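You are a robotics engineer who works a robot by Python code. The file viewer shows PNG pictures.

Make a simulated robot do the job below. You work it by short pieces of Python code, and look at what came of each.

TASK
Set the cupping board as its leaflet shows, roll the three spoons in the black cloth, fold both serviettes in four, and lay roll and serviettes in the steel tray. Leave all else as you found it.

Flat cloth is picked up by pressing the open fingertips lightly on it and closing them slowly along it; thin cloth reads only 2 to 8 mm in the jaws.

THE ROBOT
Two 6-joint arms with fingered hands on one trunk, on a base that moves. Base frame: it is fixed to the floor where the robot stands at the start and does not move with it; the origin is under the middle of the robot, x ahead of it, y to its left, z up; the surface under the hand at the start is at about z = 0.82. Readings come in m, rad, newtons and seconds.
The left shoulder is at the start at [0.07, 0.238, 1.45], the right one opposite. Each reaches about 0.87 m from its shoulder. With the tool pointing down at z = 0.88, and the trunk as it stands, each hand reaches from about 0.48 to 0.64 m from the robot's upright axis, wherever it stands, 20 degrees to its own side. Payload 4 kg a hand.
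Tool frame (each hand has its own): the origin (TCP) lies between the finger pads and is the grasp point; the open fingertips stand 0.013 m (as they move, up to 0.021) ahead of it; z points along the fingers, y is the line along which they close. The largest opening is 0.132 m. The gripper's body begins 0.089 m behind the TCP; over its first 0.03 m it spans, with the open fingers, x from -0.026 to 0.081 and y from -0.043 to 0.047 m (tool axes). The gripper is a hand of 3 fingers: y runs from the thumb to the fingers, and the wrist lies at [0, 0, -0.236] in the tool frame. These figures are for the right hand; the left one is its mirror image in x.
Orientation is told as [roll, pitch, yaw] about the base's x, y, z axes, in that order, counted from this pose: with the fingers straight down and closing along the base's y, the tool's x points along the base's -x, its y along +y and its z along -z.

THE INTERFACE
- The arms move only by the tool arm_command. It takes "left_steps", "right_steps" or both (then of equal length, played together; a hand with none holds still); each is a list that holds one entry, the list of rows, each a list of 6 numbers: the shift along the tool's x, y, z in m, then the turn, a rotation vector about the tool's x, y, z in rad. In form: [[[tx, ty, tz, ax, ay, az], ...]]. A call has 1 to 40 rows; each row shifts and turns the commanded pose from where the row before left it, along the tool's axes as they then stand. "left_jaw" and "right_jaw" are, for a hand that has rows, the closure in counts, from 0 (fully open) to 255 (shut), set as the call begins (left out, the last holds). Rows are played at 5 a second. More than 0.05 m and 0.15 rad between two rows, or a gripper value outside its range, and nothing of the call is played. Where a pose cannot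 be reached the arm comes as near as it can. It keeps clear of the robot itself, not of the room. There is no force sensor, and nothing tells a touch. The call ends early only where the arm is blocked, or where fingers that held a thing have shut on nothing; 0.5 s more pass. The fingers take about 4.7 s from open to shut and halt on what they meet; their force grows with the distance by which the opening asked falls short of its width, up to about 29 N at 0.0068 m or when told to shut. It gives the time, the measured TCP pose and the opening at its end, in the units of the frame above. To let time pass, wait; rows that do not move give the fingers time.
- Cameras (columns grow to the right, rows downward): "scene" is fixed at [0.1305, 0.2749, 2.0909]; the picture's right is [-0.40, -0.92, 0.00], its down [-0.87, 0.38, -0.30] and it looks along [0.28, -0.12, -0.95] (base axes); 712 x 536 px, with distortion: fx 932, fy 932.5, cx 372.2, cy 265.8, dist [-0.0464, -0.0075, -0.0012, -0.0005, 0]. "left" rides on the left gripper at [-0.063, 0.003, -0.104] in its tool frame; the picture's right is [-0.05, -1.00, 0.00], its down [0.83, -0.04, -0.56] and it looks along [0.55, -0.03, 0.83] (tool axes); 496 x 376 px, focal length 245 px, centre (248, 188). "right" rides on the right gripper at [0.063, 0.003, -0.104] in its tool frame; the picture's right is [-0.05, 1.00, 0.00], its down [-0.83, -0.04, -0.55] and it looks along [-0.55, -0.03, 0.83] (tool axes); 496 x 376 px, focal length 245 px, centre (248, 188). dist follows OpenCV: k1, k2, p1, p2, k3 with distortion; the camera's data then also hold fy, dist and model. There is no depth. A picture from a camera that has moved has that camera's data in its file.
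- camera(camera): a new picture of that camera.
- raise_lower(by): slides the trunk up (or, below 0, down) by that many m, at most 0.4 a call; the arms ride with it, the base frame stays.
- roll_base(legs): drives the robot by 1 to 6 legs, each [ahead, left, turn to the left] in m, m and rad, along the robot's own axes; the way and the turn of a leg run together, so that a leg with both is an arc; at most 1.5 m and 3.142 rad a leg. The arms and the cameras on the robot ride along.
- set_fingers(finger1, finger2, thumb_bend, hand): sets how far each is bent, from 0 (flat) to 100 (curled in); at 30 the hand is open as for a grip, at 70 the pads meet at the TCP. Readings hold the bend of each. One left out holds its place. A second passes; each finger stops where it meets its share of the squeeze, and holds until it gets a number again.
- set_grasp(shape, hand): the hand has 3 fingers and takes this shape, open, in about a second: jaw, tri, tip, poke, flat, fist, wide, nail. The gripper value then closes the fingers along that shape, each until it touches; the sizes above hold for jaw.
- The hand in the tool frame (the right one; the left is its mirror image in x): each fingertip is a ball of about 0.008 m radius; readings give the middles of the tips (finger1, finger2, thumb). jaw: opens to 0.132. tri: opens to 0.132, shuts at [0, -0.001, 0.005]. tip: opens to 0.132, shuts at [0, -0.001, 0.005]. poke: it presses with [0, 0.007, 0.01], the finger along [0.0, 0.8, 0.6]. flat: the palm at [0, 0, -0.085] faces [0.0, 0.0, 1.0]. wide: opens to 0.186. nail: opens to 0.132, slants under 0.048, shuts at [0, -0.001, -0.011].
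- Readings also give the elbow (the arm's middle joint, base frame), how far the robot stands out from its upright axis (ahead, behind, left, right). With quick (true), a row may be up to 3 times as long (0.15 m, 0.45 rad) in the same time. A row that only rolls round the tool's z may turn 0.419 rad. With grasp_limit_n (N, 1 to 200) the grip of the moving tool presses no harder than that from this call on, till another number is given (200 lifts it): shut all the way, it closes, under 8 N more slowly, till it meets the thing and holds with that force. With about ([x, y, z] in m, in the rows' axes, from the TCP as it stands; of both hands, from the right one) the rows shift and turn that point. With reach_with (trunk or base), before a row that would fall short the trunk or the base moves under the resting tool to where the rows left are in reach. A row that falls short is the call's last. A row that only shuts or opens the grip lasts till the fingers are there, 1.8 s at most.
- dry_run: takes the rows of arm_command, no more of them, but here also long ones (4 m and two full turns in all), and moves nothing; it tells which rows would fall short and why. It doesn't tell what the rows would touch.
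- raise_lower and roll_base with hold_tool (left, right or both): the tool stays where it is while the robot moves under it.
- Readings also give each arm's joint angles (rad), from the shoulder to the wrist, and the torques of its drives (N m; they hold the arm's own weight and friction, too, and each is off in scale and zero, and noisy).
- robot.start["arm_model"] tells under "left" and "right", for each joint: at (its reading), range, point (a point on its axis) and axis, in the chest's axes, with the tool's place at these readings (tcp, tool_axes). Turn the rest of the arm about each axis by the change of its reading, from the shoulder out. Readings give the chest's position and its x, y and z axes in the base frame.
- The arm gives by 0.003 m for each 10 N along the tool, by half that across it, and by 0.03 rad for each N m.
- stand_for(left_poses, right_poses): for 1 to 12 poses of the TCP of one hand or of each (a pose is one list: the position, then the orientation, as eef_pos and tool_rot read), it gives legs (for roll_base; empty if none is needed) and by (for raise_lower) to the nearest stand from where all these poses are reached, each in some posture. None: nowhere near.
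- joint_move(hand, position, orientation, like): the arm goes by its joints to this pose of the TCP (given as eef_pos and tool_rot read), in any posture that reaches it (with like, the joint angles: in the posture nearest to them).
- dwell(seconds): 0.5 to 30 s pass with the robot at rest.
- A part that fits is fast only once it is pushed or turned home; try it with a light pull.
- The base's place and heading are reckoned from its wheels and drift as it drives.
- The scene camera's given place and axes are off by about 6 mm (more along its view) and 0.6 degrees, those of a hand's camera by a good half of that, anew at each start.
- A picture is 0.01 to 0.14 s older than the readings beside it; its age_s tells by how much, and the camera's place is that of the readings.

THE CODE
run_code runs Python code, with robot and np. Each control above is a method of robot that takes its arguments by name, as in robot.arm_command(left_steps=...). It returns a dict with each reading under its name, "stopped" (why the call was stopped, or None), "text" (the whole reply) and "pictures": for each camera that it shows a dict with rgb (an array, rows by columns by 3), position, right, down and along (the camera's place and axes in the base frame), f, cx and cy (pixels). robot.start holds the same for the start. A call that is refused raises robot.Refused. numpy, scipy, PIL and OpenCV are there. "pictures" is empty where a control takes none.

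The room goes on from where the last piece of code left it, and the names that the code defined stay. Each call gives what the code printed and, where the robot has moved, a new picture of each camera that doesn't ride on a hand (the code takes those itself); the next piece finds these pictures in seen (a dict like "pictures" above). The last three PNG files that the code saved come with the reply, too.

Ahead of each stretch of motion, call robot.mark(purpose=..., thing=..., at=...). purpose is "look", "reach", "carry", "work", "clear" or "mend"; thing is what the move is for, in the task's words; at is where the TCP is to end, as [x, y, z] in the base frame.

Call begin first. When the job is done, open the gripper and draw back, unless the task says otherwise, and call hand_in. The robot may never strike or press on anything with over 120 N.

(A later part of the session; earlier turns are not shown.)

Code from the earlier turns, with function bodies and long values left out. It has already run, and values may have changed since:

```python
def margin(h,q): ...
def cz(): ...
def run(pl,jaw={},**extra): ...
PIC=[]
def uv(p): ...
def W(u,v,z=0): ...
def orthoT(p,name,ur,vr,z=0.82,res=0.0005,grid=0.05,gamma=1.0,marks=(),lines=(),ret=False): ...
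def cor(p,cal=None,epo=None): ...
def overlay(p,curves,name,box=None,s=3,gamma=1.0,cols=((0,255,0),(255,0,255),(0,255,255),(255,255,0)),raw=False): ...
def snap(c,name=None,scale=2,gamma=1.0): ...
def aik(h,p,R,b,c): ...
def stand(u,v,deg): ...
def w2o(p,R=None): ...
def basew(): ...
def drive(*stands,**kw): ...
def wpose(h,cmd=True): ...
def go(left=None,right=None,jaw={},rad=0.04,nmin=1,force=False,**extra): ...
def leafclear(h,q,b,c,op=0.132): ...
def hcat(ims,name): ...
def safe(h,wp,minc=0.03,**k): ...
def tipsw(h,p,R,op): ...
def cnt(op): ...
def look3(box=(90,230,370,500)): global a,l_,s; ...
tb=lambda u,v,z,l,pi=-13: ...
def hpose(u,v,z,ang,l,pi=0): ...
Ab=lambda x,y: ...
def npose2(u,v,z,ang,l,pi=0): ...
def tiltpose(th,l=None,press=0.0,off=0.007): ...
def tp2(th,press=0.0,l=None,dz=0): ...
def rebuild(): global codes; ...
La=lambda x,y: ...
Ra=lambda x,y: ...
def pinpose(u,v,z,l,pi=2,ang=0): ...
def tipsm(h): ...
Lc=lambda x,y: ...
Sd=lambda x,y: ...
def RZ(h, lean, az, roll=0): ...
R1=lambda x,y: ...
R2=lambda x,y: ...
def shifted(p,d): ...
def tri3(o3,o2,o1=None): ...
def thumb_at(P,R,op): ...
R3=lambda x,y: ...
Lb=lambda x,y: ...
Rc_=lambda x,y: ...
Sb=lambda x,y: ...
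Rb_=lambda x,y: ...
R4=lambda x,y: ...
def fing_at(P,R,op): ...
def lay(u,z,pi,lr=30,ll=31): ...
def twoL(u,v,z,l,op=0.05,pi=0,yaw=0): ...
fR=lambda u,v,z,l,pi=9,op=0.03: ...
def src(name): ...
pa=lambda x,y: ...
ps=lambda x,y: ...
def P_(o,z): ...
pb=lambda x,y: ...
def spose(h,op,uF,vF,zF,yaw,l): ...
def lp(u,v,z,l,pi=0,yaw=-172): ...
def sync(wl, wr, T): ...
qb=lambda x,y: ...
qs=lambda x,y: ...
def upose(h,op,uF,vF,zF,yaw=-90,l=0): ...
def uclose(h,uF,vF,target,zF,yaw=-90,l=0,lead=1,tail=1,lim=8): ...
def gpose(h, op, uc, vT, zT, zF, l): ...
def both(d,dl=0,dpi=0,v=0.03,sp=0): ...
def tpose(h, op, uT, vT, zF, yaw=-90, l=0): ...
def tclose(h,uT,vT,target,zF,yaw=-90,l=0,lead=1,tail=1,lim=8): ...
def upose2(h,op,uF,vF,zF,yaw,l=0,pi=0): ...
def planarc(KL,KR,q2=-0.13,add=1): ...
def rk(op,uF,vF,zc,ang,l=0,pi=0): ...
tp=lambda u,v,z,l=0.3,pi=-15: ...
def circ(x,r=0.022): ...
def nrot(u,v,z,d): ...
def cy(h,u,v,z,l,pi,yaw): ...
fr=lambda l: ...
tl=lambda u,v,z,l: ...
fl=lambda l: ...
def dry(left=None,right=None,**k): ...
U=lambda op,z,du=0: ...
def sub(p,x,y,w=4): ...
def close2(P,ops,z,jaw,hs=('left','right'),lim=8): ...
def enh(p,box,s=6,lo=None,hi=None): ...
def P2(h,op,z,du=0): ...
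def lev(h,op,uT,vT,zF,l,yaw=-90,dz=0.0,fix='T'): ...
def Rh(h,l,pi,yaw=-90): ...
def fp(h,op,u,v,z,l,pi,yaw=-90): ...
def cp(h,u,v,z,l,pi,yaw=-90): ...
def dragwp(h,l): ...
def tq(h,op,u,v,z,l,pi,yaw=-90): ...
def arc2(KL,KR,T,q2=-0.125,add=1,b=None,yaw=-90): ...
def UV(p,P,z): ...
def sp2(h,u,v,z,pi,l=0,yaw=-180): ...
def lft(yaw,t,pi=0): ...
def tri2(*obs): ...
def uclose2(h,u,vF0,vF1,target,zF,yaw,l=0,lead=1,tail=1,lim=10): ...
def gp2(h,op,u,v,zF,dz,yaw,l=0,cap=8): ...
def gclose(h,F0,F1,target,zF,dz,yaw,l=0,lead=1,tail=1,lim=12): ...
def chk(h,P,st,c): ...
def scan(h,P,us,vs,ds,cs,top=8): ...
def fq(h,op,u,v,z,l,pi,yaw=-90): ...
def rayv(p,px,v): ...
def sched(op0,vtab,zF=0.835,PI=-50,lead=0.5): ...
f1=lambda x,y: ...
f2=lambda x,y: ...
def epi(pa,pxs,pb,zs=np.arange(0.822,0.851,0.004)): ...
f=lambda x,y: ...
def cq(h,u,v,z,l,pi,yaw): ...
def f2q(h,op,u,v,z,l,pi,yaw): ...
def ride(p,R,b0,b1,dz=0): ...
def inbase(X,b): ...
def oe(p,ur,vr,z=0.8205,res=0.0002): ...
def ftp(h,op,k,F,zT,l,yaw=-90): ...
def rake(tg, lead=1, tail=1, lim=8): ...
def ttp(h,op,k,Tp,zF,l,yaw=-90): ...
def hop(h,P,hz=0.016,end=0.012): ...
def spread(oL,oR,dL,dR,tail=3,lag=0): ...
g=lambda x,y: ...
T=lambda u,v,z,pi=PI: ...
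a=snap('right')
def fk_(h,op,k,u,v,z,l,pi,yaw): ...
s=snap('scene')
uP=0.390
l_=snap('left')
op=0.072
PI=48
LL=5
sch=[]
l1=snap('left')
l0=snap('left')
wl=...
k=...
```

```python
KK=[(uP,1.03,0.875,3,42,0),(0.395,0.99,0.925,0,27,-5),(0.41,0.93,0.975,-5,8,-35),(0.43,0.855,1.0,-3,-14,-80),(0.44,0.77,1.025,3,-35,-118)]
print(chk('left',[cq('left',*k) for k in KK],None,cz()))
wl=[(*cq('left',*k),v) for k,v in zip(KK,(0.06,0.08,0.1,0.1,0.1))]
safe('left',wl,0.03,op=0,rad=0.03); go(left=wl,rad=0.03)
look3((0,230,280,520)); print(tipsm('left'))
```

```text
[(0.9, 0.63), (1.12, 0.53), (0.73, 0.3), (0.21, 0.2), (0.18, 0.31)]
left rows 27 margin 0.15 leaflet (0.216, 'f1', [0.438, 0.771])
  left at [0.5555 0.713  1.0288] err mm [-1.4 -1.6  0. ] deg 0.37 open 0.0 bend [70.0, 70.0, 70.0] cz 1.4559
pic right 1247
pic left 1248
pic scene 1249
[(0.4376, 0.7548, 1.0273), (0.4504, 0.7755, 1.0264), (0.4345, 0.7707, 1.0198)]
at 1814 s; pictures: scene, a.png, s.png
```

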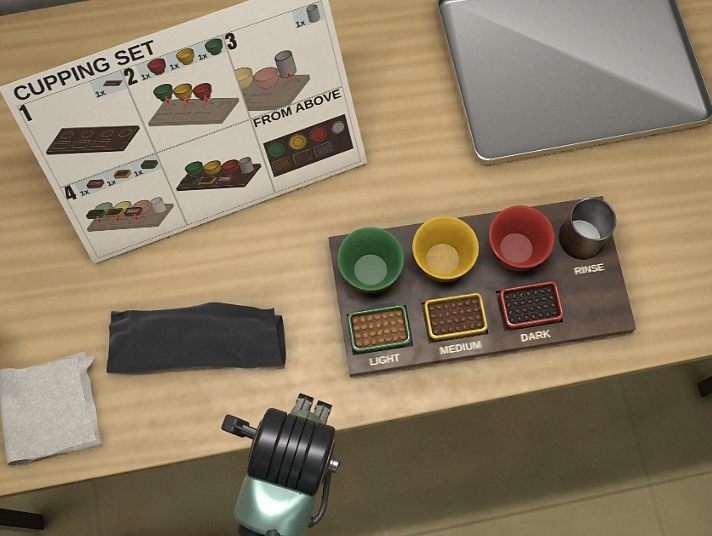

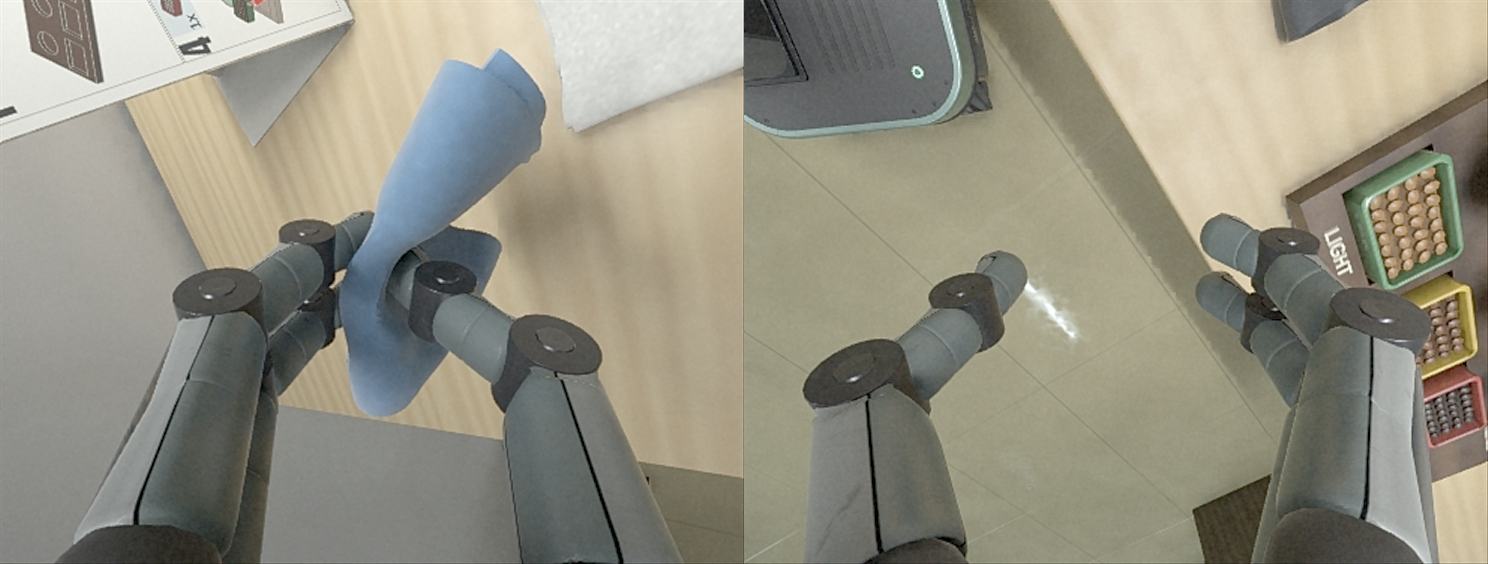

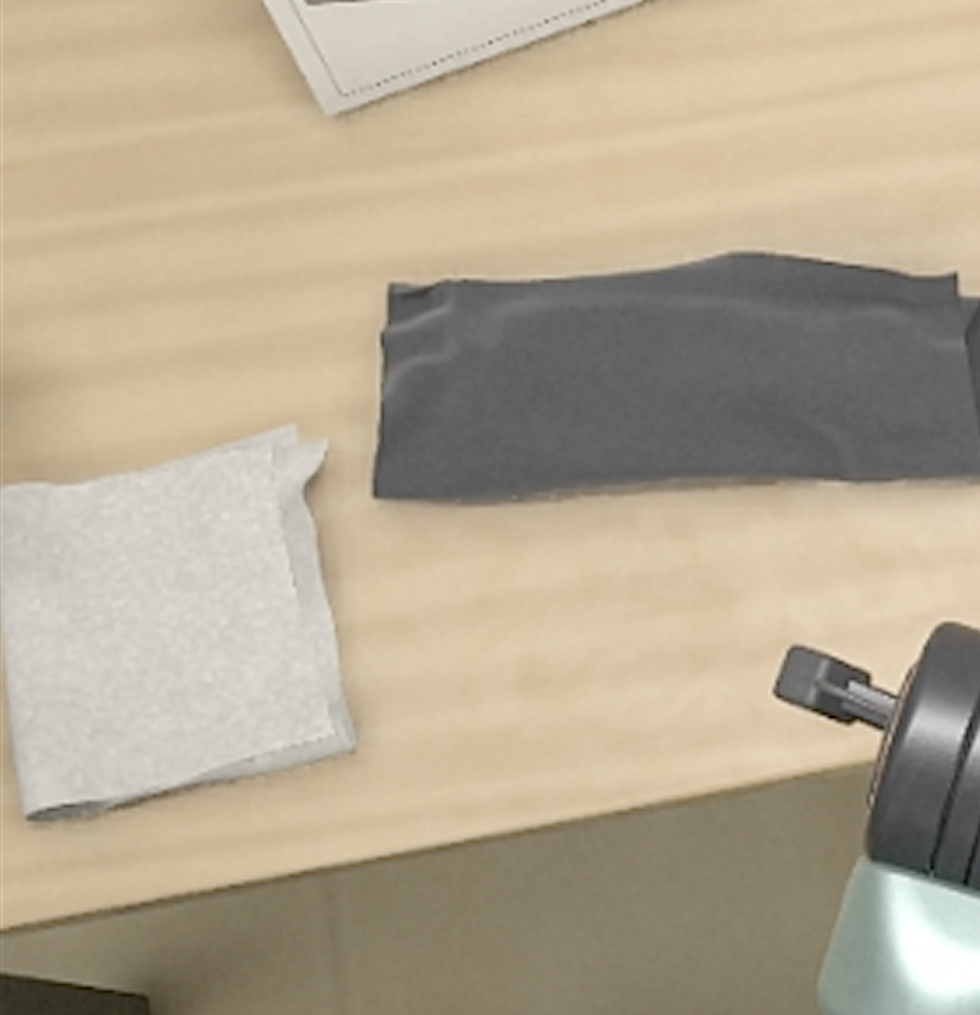

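```python
stW=stand(-0.15,0.87,0); vW=0.686; op=0.06
P=[fq('right',op,0.335,vW,0.83,2,12),fq('right',op,0.262,vW,0.83,2,12),tq('right',0.072,0.19,vW,0.79,2,-46),tq('right',0.072,0.2405,vW,0.777,2,-48),tq('right',0.0,0.2325,vW,0.83,2,-48),cq('right',0.30,0.66,0.97,2,-35,-88)]
print(chk('right',P,(-0.15,0.87,0),cz()),chk('right',P,(-0.17,0.885,0),cz()))
for h in ('left','right'): print(uv(ride(*wpose(h),basew(),stW)[0]))
robot.mark(purpose='reach',thing='white serviette',at=[float(x) for x in w2o(W(0.30,vW,0.84))])
drive(stand(-0.16,0.88,0))
wr=[(*fq('right',op,0.34,vW,0.875,2,12),0.1)]
safe('right',wr,0.03,op=op); go(right=wr)
look3((0,230,280,520))
hcat([orthoT(cor(k),None,(0.20,0.46),(0.56,0.80),z=0.8195,res=0.00035,grid=0.02,gamma=1.0) for k in (a,s)],'s.png')
```

```text
[(-0.09, 0.41), (-0.11, 0.34), (-0.13, 0.62), (-0.12, 0.77), (-0.14, 0.64), (-0.07, 0.45)] [(-0.06, 0.44), (-0.07, 0.35), (-0.09, 0.67), (-0.08, 0.82), (-0.09, 0.69), (0.0, 0.5)]
[0.3018 1.1228]
[0.2986 0.6522]
legs [[-0.108  0.101  0.483]] stopped None now [-0.1582  0.885 ] deg -0.5 ep 53 t 1816.4
right rows 5 margin 0.10 leaflet (0.185, 'f1', [0.304, 0.686])
  right at [0.4126 0.6487 0.8879] err mm [ 0.4 -0.3  0.1] deg 0.24 open 0.0603 bend [52.0, 52.0, 52.0] cz 1.4559
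pic right 1250
pic left 1251
pic scene 1252
at 1818 s; pictures: scene, a.png, s.png
```

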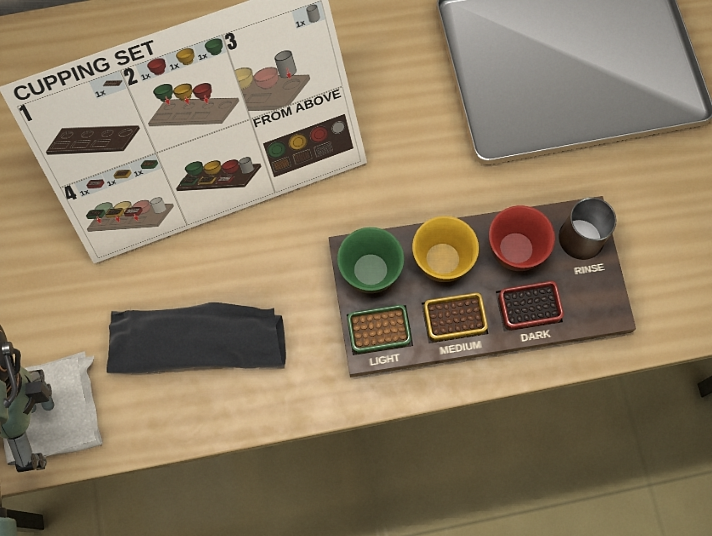

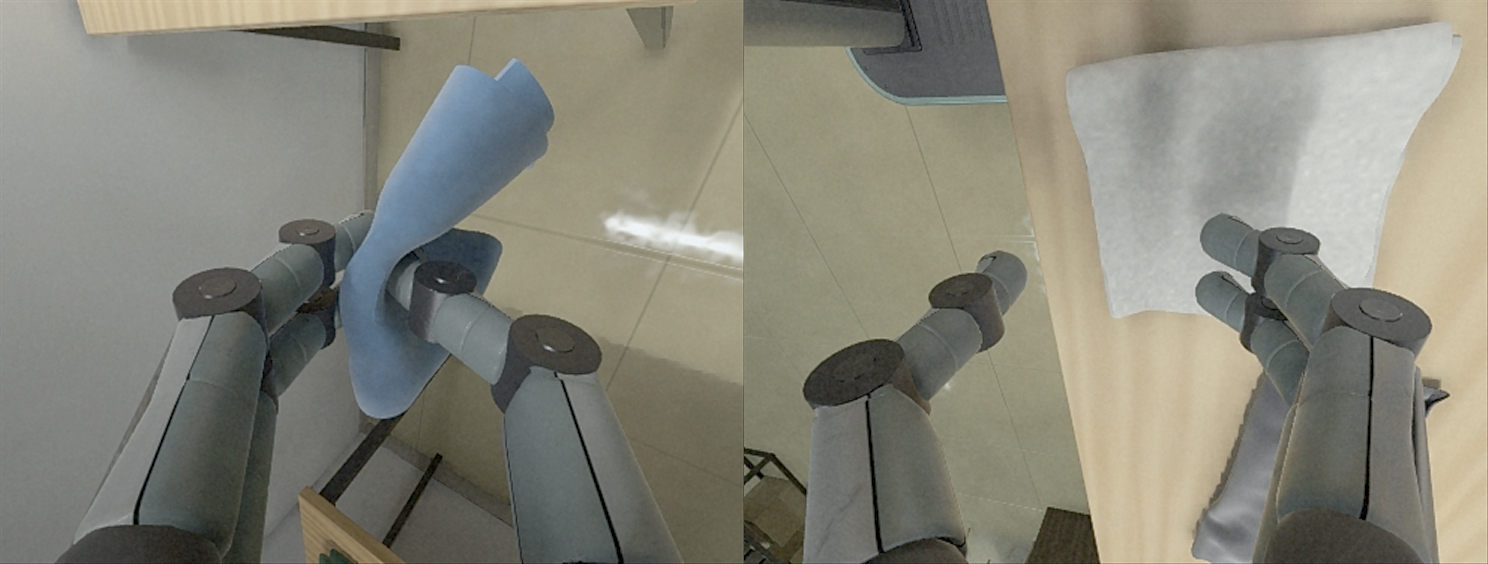

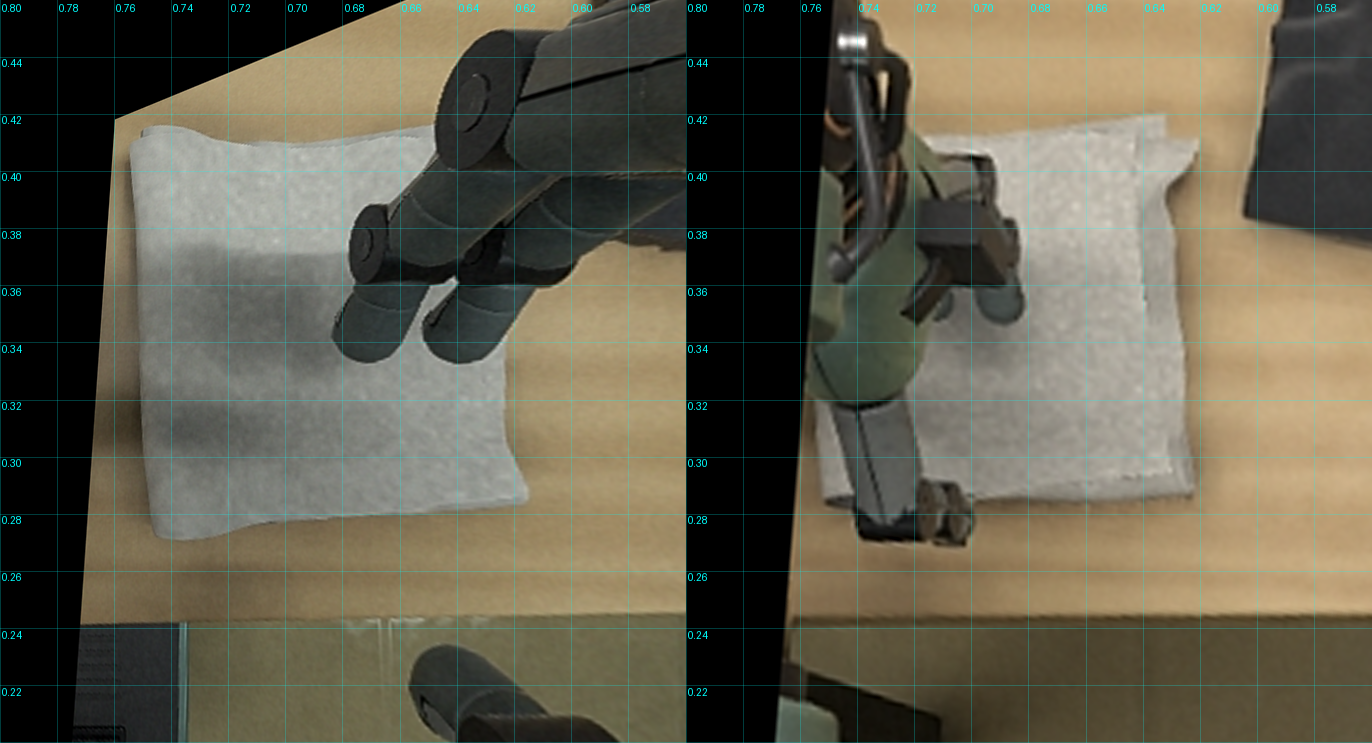

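```python
vW=0.688; E=0.243
robot.mark(purpose='work',thing='white serviette (folded edge over the table edge)',at=[float(x) for x in w2o(fq('right',op,0.259,vW,0.83,1,12)[0])])
go(right=[(*fq('right',op,0.337,vW,0.84,1,13),0.05),(*fq('right',op,0.337,vW,0.8298,1,13),0.018)],rad=0.004); print(tipsm('right'))
go(right=[(*fq('right',op,0.259,vW,0.8298,1,13),0.05)])
a1=snap('right'); print(tipsm('right'))
op2=0.072
robot.mark(purpose='reach',thing='white serviette',at=[float(x) for x in w2o(W(0.235,vW,0.838))])
wr=[(*fq('right',op2,0.258,vW,0.851,1,8),0.04),(*fq('right',op2,0.247,vW,0.853,1,-20),0.04),(*fq('right',op2,0.247,vW,0.85,1,-44),0.04)]
print([(uv(tipsw('right',*w[:2],op2)[2])[0].round(3),tipsw('right',*w[:2],op2)[2][2].round(3)) for w in wr])
safe('right',wr,0.03,op=op2,rad=0.005); go(right=wr,rad=0.005,jaw={'right':cnt(op2)})
a=snap('right'); s=snap('scene'); print(tipsm('right'))
hcat([overlay(k,[],None,s=1.55,gamma=0.9) for k in (a1,a)],'a.png')
hcat([orthoT(cor(k),None,(0.16,0.38),(0.57,0.80),z=0.8195,res=0.00035,grid=0.02,gamma=1.0) for k in (a1,a)],'s.png')
```

```text
right at [0.4107 0.6509 0.8439] err mm [ 1.  -0.5  0.7] deg 0.37 open 0.0598 bend [52.0, 52.0, 52.0] cz 1.456
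[(0.3388, 0.6999, 0.8314), (0.3372, 0.6751, 0.8303), (0.2617, 0.687, 0.8488)]
  right at [0.3328 0.6623 0.844 ] err mm [ 0.3 -0.3  0.8] deg 0.61 open 0.0603 bend [52.0, 52.0, 52.0] cz 1.4559
pic right 1253
[(0.2602, 0.7, 0.8316), (0.2591, 0.6761, 0.8305), (0.183, 0.6872, 0.8487)]
[(np.float64(0.17), np.float64(0.864)), (np.float64(0.163), np.float64(0.823)), (np.float64(0.182), np.float64(0.789))]
right rows 11 margin 0.04 leaflet (0.246, 'f1', [0.22, 0.688])
  right at [0.3207 0.6637 0.8223] err mm [-0.7 -0.5 -0.7] deg 0.28 open 0.0728 bend [48.0, 48.0, 48.0] cz 1.4559
pic right 1254
pic scene 1255
[(0.2465, 0.6999, 0.8491), (0.2463, 0.675, 0.8489), (0.1816, 0.6873, 0.7874)]
at 1825 s; pictures: scene, a.png, s.png
```

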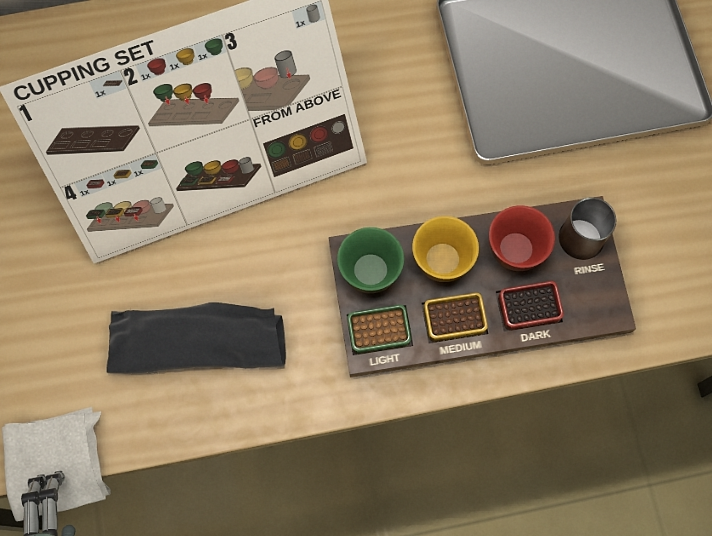

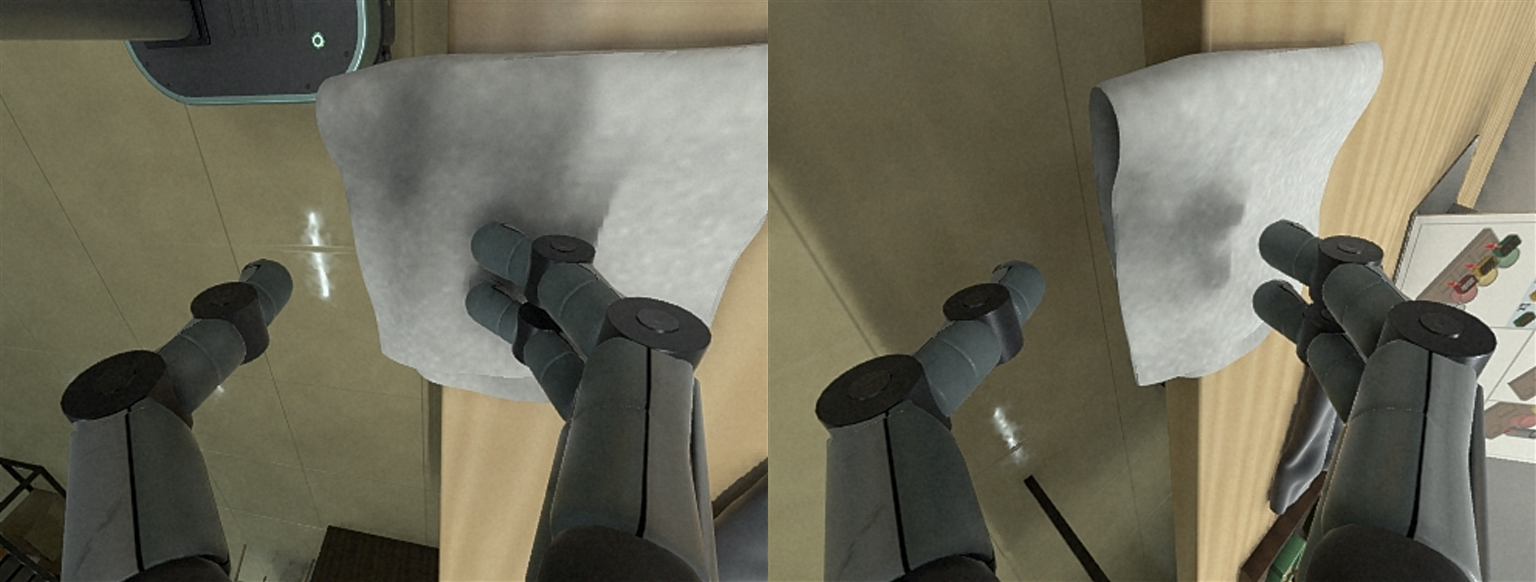

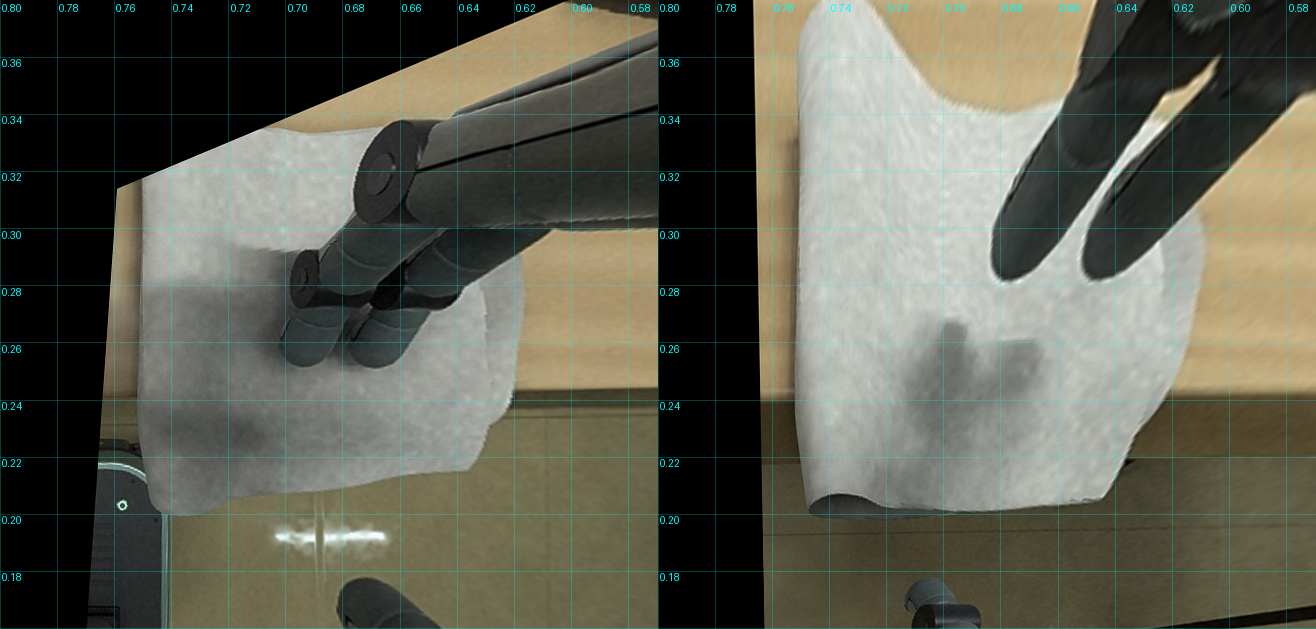

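```python
print(tri2((a1,(381/1.55,353/1.55)),(a,((1138-768)/1.55,386/1.55))),UV(a,[((1203-768)/1.55,20/1.55),((1200-768)/1.55,450/1.55)],0.8195))
op=0.072; PI=-48; LL=1; E=0.2425; vW=0.69
wr=[(*tq('right',op,0.195,vW,0.777,LL,PI),0.04),(*tq('right',op,E-0.004,vW,0.777,LL,PI),0.05)]
safe('right',wr,0.03,op=op,rad=0.005); go(right=wr,rad=0.005)
a0=snap('right'); print(tipsm('right'))
sch=[]; k=1
while True:
    o=max(0,op-0.0056*(k+0.5)); z=0.843-(o+0.017)*np.sin(np.radians(48))
    sch.append((o,E-float(np.interp(z,[0.778,0.786,0.797,0.81,0.822,0.832],[0.005,0.0105,0.013,0.0145,0.0135,0.012])),z)); k+=1
    if o==0: break
run({'right':[w2o(*tq('right',o,u,vW,z,LL,PI)) for o,u,z in sch[:9]]},{'right':cnt(0.023)},grasp_limit_n=12)
a1=snap('right'); print(tipsm('right'))
hcat([overlay(k,[],None,s=1.55,gamma=0.9) for k in (a0,a1)],'a.png')
```

```text
((0.2132, 0.629, 0.8099), [1.5, 1.5]) [(0.24, 0.76), (0.245, 0.562)]
right rows 7 margin 0.06 leaflet (0.239, 'f1', [0.265, 0.69])
  right at [0.3746 0.658  0.8127] err mm [-0.2 -0.5 -0.6] deg 0.19 open 0.0728 bend [48.0, 48.0, 48.0] cz 1.4559
pic right 1256
[(0.2986, 0.702, 0.842), (0.2985, 0.6771, 0.8418), (0.2384, 0.6893, 0.7757)]
STOPPED stopped in row 7 (right hand): the held thing left the tool; the commanded pose is now the measured one
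  right at [0.353  0.6612 0.8265] err mm [ 5.7 -1.3 -6.4] deg 0.19 open 0.0277 bend [64.0, 64.0, 62.0] cz 1.4559
pic right 1257
[(0.2578, 0.7021, 0.8379), (0.2587, 0.6777, 0.8378), (0.2331, 0.6897, 0.8114)]
at 1828 s; pictures: scene, a.png
```

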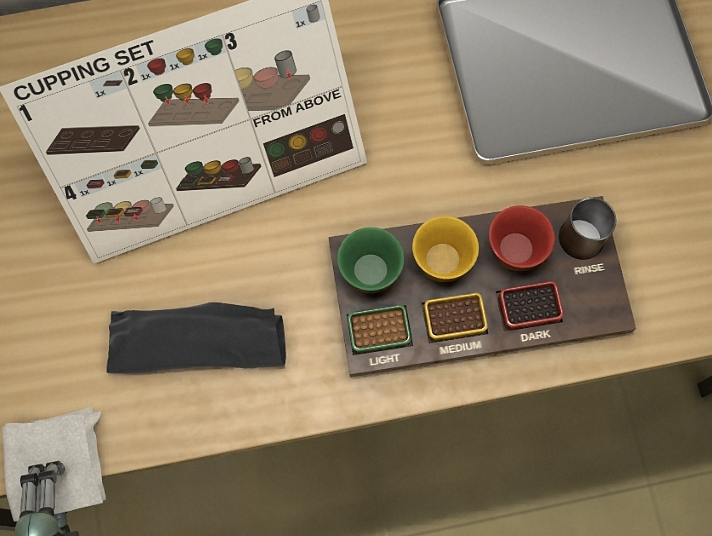

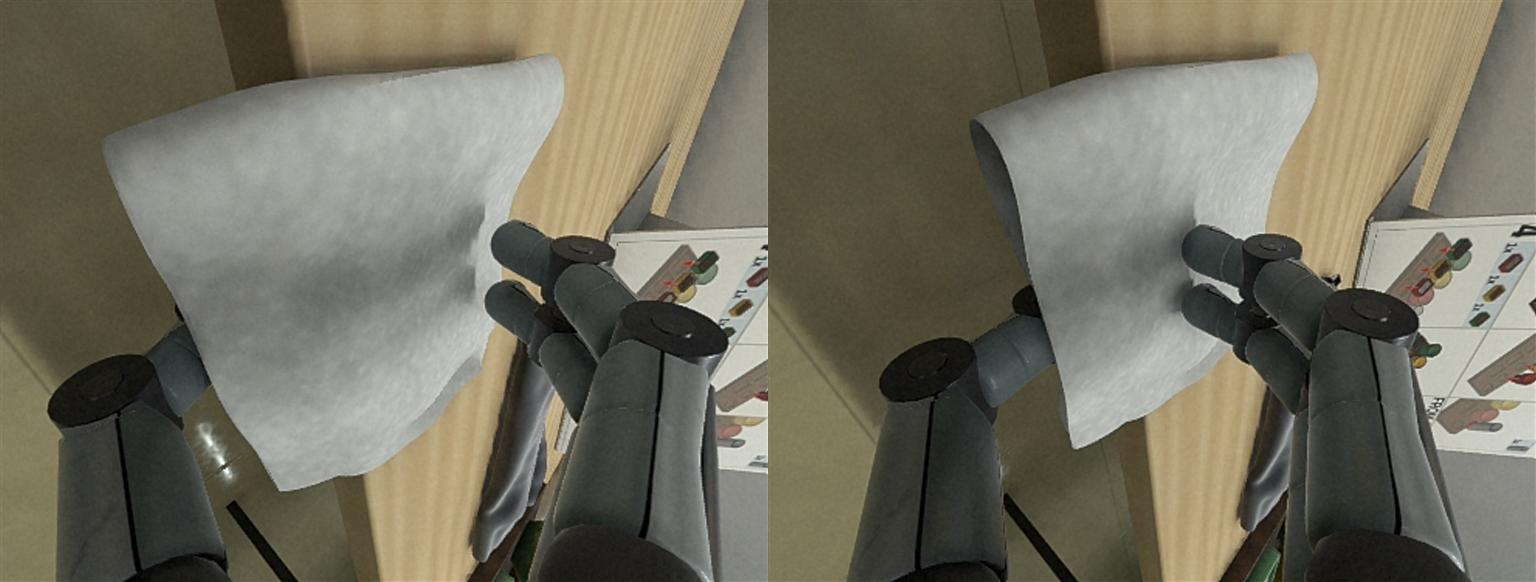

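```python
pl=[(0.023,0.2295,0.8145),(0.0175,0.2285,0.8185),(0.012,0.2285,0.8225),(0.0065,0.229,0.826),(0.001,0.230,0.8295),(0,0.2305,0.8305),(0,0.2305,0.8305),(0,0.2305,0.8305)]
run({'right':[w2o(*tq('right',o,u,vW,z,LL,PI)) for o,u,z in pl]},{'right':255},grasp_limit_n=10)
a0=snap('right'); print(tipsm('right'))
overlay(a0,[],'a.png',s=2.4,gamma=0.9)
```

```text
right at [0.3429 0.6635 0.8403] err mm [-0.1  0.4  0.3] deg 0.19 open 0.0066 bend [71.0, 70.0, 69.0] cz 1.4559
pic right 1258
[(0.242, 0.7025, 0.8436), (0.2422, 0.6784, 0.8436), (0.2291, 0.6901, 0.8333)]
at 1830 s; pictures: scene, a.png
```

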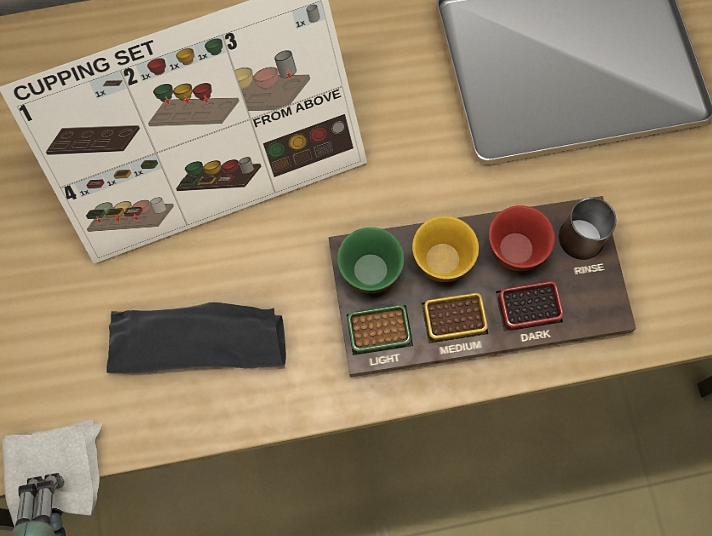

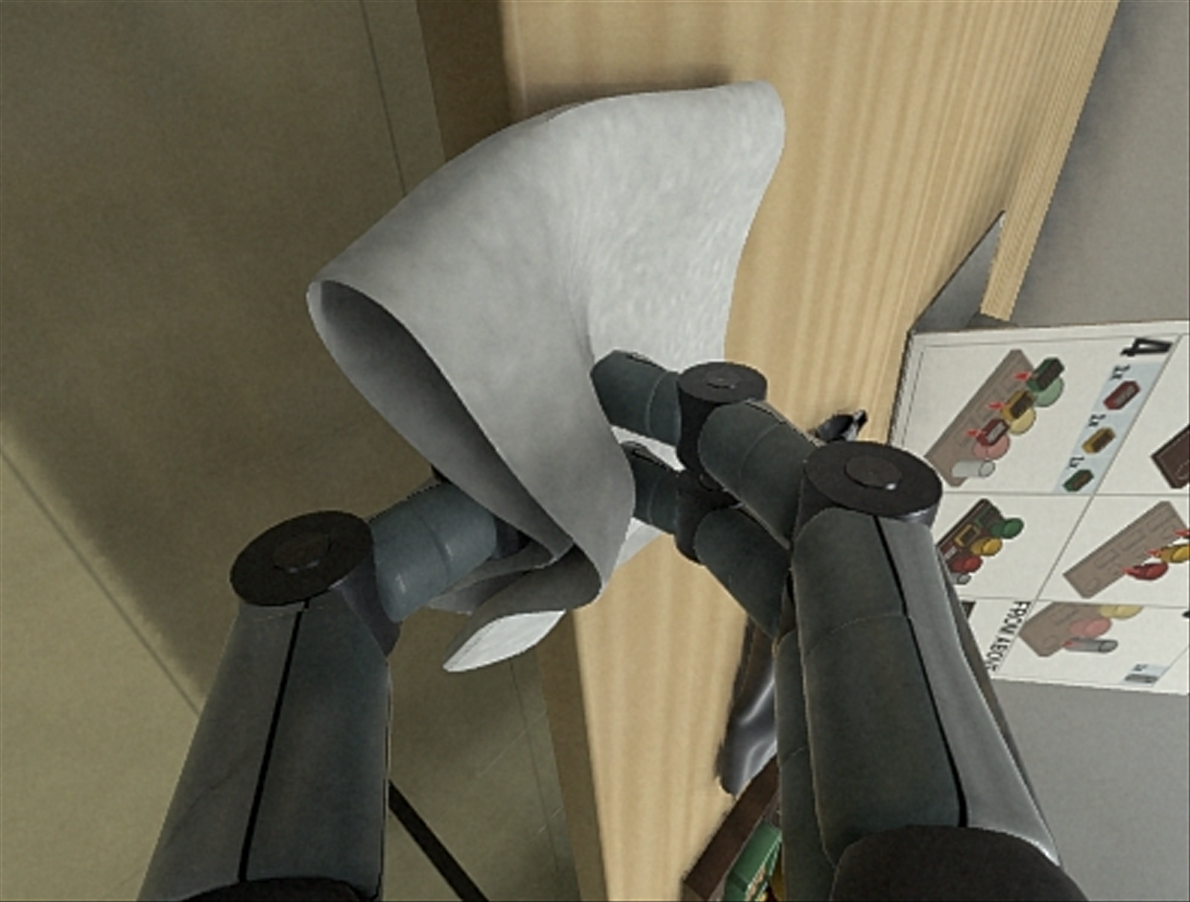

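```python
robot.mark(purpose='carry',thing='both serviettes',at=[float(x) for x in w2o(W(0.75,-0.235,0.845))])
wr=[(*cq('right',0.243,0.688,0.875,1,-46,-90),0.06),(*cq('right',0.275,0.67,0.94,1,-42,-90),0.09),(*cq('right',0.32,0.645,1.055,3,-42,-90),0.11)]
wl=[(*cq('left',0.32,1.12,1.058,3,-42,-90),0.03)]
print(chk('right',[w[:2] for w in wr],None,cz()),chk('left',[w[:2] for w in wl],None,cz()))
safe('right',wr,0.03,op=0,rad=0.02); safe('left',wl,0.03,op=0)
go(right=wr,left=wl,rad=0.02)
look3((0,230,280,520))
for st,h,v in (((0.13,-0.15,-14),'left',-0.065),((0.13,-0.15,14),'right',-0.235),((0.15,-0.15,-14),'left',-0.065)):
    P=[cq(h,0.83,v,0.96,0,-50,-90),cq(h,0.81,v,0.91,0,-52,-90),cq(h,0.745,v,0.845,0,-52,-90),cq(h,0.69,v,0.86,0,-45,-90)]
    print(st,h,chk(h,P,st,cz()))
for st in [(-0.12,0.5,0),(-0.10,0.2,-3),(-0.07,-0.05,-6),(0.03,-0.13,-10),(0.13,-0.15,-14)]:
    b=np.array(stand(*st)); o=[]
    for h in ('left','right'):
        P=ride(*wpose(h),basew(),b); o.append((uv(P[0]).round(3).tolist(),leafclear(h,aik(h,*P,b,cz()),b,cz(),0.0)))
    print(st,o)
```

```text
[(-0.14, 0.63), (-0.1, 0.52), (0.08, 0.29)] [(0.09, 0.27)]
right rows 14 margin 0.04 leaflet (0.277, 'f1', [0.267, 0.673])
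left rows 8 margin 0.26 leaflet (0.567, 'f1', [0.317, 1.12])
  left at [0.4877 1.076  1.0611] err mm [ 0.5 -1.  -0.3] deg 0.20 open 0.0 bend [70.0, 70.0, 70.0] cz 1.4559
  right at [0.4197 0.6061 1.0586] err mm [ 0.5 -0.4  0.2] deg 0.24 open 0.0057 bend [71.0, 70.0, 69.0] cz 1.4559
pic right 1259
pic left 1260
pic scene 1261
(0.13, -0.15, -14) left [(-0.07, 1.17), (-0.08, 1.19), (-0.11, 1.11), (-0.16, 1.02)]
(0.13, -0.15, 14) right [(-0.07, 1.16), (-0.08, 1.19), (-0.11, 1.11), (-0.16, 1.02)]
(0.15, -0.15, -14) left [(-0.09, 1.09), (-0.1, 1.21), (-0.13, 1.12), (-0.18, 0.96)]
(-0.12, 0.5, 0) [([0.353, 0.739], (0.279, 'f1')), ([0.357, 0.264], (0.302, 'f1'))]
(-0.1, 0.2, -3) [([0.385, 0.414], (0.255, 'f1')), ([0.364, -0.061], (0.401, 'f1'))]
(-0.07, -0.05, -6) [([0.426, 0.139], (0.266, 'f1')), ([0.38, -0.335], (0.599, 'f1'))]
(0.03, -0.13, -10) [([0.537, 0.024], (0.237, 'f1')), ([0.459, -0.445], (0.656, 'cam'))]
(0.13, -0.15, -14) [([0.647, -0.032], (0.236, 'f1')), ([0.536, -0.495], (0.665, 'cam'))]
at 1834 s; pictures: scene, a.png, s.png
```

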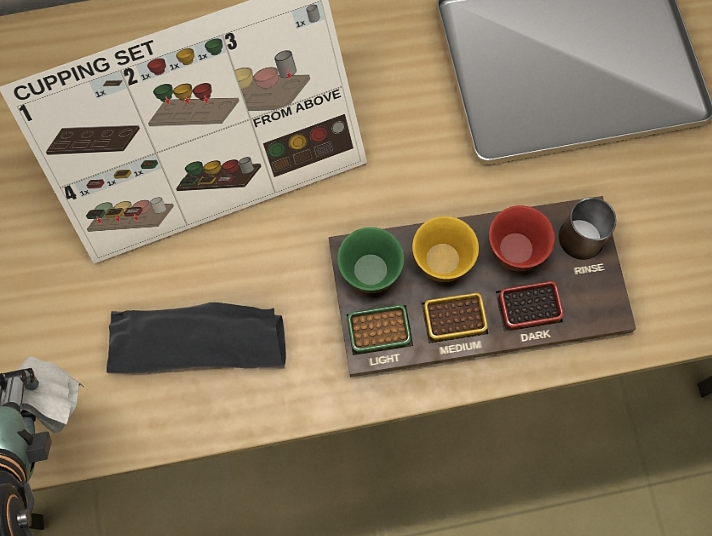

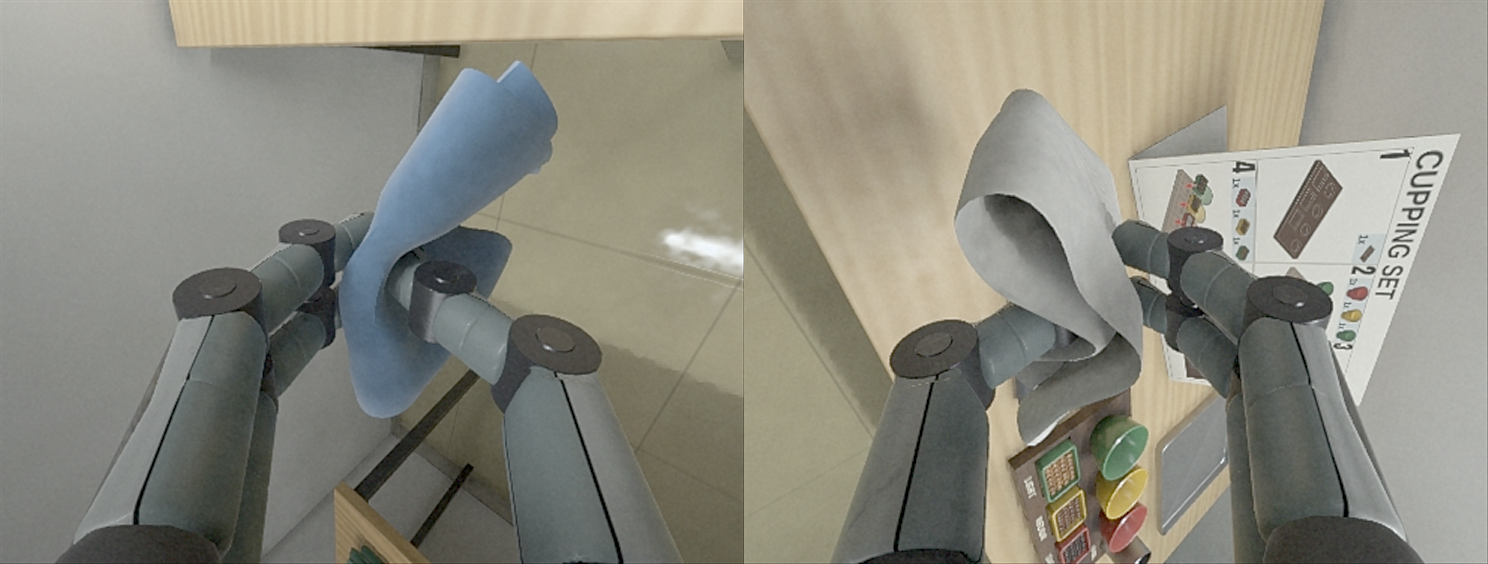

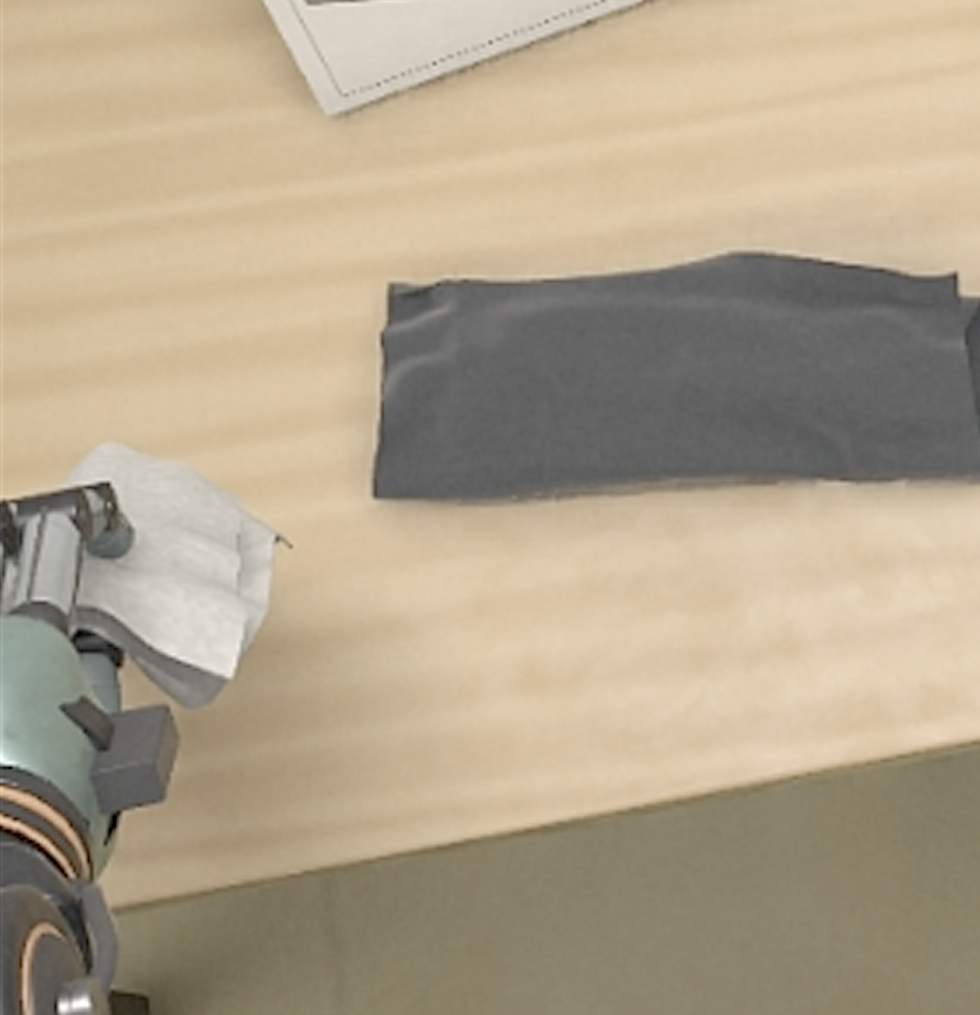

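```python
print('dark floor thing',UV(PIC[1223],[((1195-744)/1.5,508/1.5),((1270-744)/1.5,475/1.5)],0.0),UV(PIC[1250],[((1047-744)/1.5,508/1.5),((1088-744)/1.5,515/1.5)],0.0))
print(chk('left',[cq('left',0.83,-0.065,0.96,0,-50,-90),cq('left',0.745,-0.065,0.845,0,-52,-90),cq('left',0.69,-0.065,0.86,0,-45,-90)],(0.11,-0.15,-15),cz()))
drive(stand(-0.07,-0.03,-5),stand(0.11,-0.145,-15))
look3((380,0,712,280))
```

```text
dark floor thing [(-0.38, -1.48), (0.039, -1.478)] [(-0.41, -1.496), (-0.158, -1.479)]
[(-0.04, 1.23), (-0.08, 1.06), (-0.12, 1.07)]
legs [[ 0.132 -0.91  -0.079]
 [ 0.197 -0.082 -0.175]] stopped None now [ 0.1036 -0.1648] deg -14.4 ep 54 t 1841.0
pic right 1262
pic left 1263
pic scene 1264
at 1842 s; pictures: scene, a.png, s.png
```

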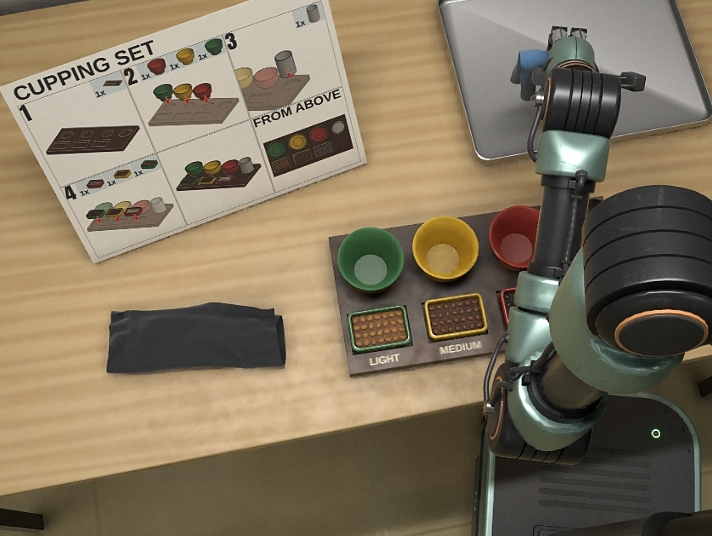

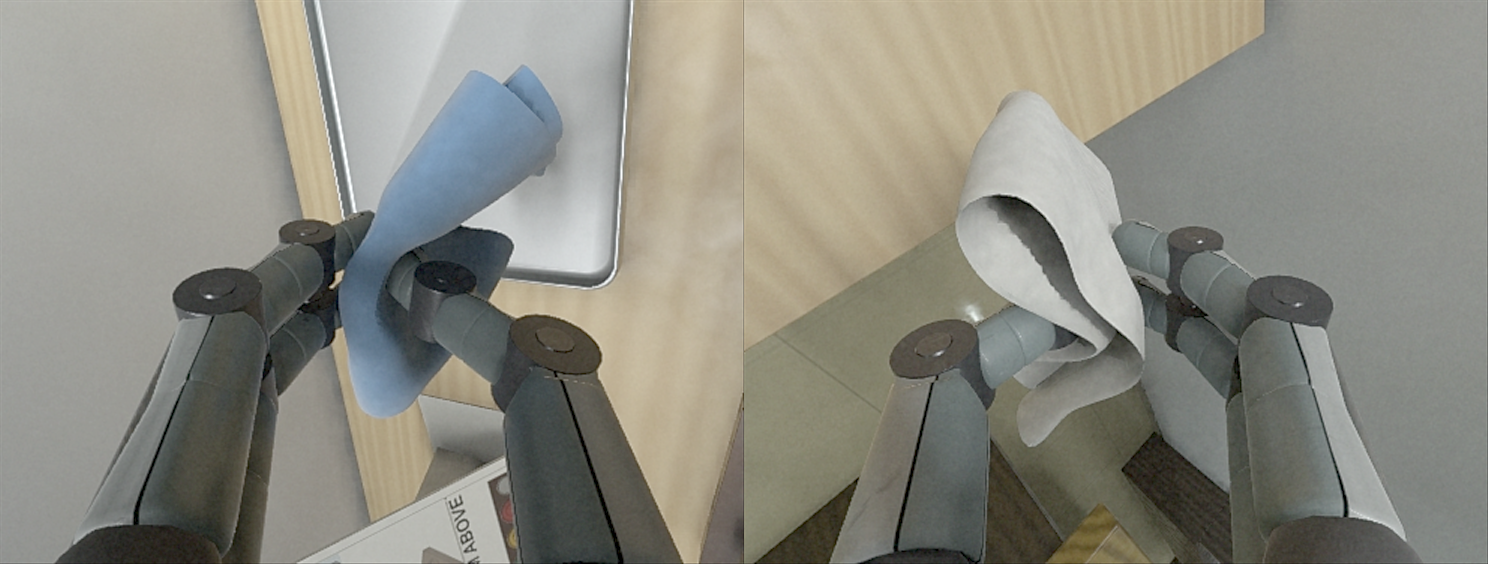

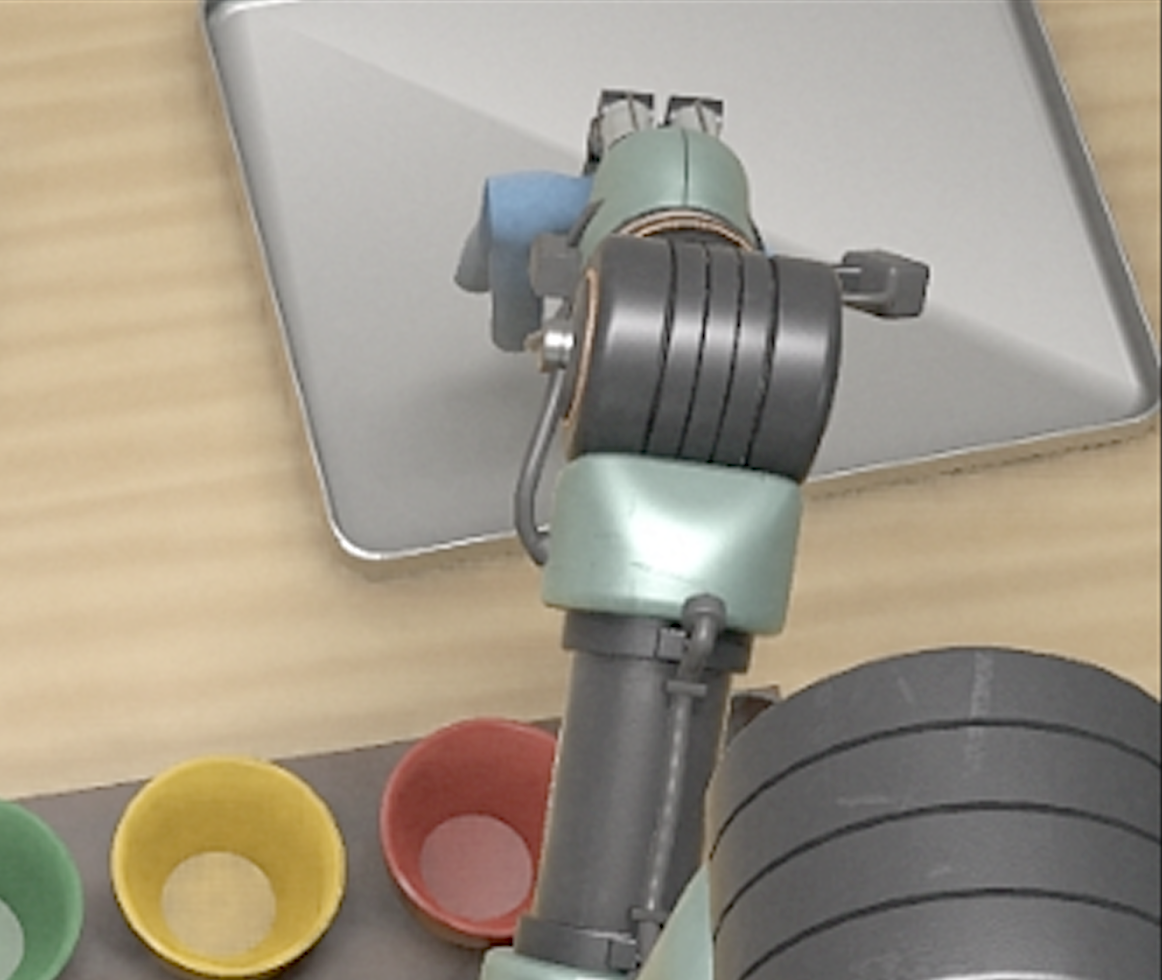

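```python
hcat([orthoT(cor(l_),None,(0.52,0.95),(-0.36,0.10),z=0.843,res=0.0006,grid=0.02,gamma=0.9)],'s.png')
overlay(l_,[],'a.png',s=2.4,gamma=0.8)
print(wpose('left')[0],uv(wpose('left')[0]),uv(cor(l_)['position']),cor(l_)['position'][2])
S=lambda x,y:(380+x/3.5,y/3.5)
print(tri2((s,S(456,275)),(l_,(514/1.5,240/1.5))),tri2((s,S(505,350)),(l_,(380/1.5,417/1.5))))
```

```text
[ 0.6004 -0.1868  1.061 ] [ 0.6267 -0.0517] [ 0.5484 -0.0921] 1.1436508506955243
((0.6505, -0.0207, 0.9309), [13.0, 13.0]) ((0.5915, -0.0049, 1.0694), [28.1, 28.1])
at 1842 s; pictures: s.png, a.png
```

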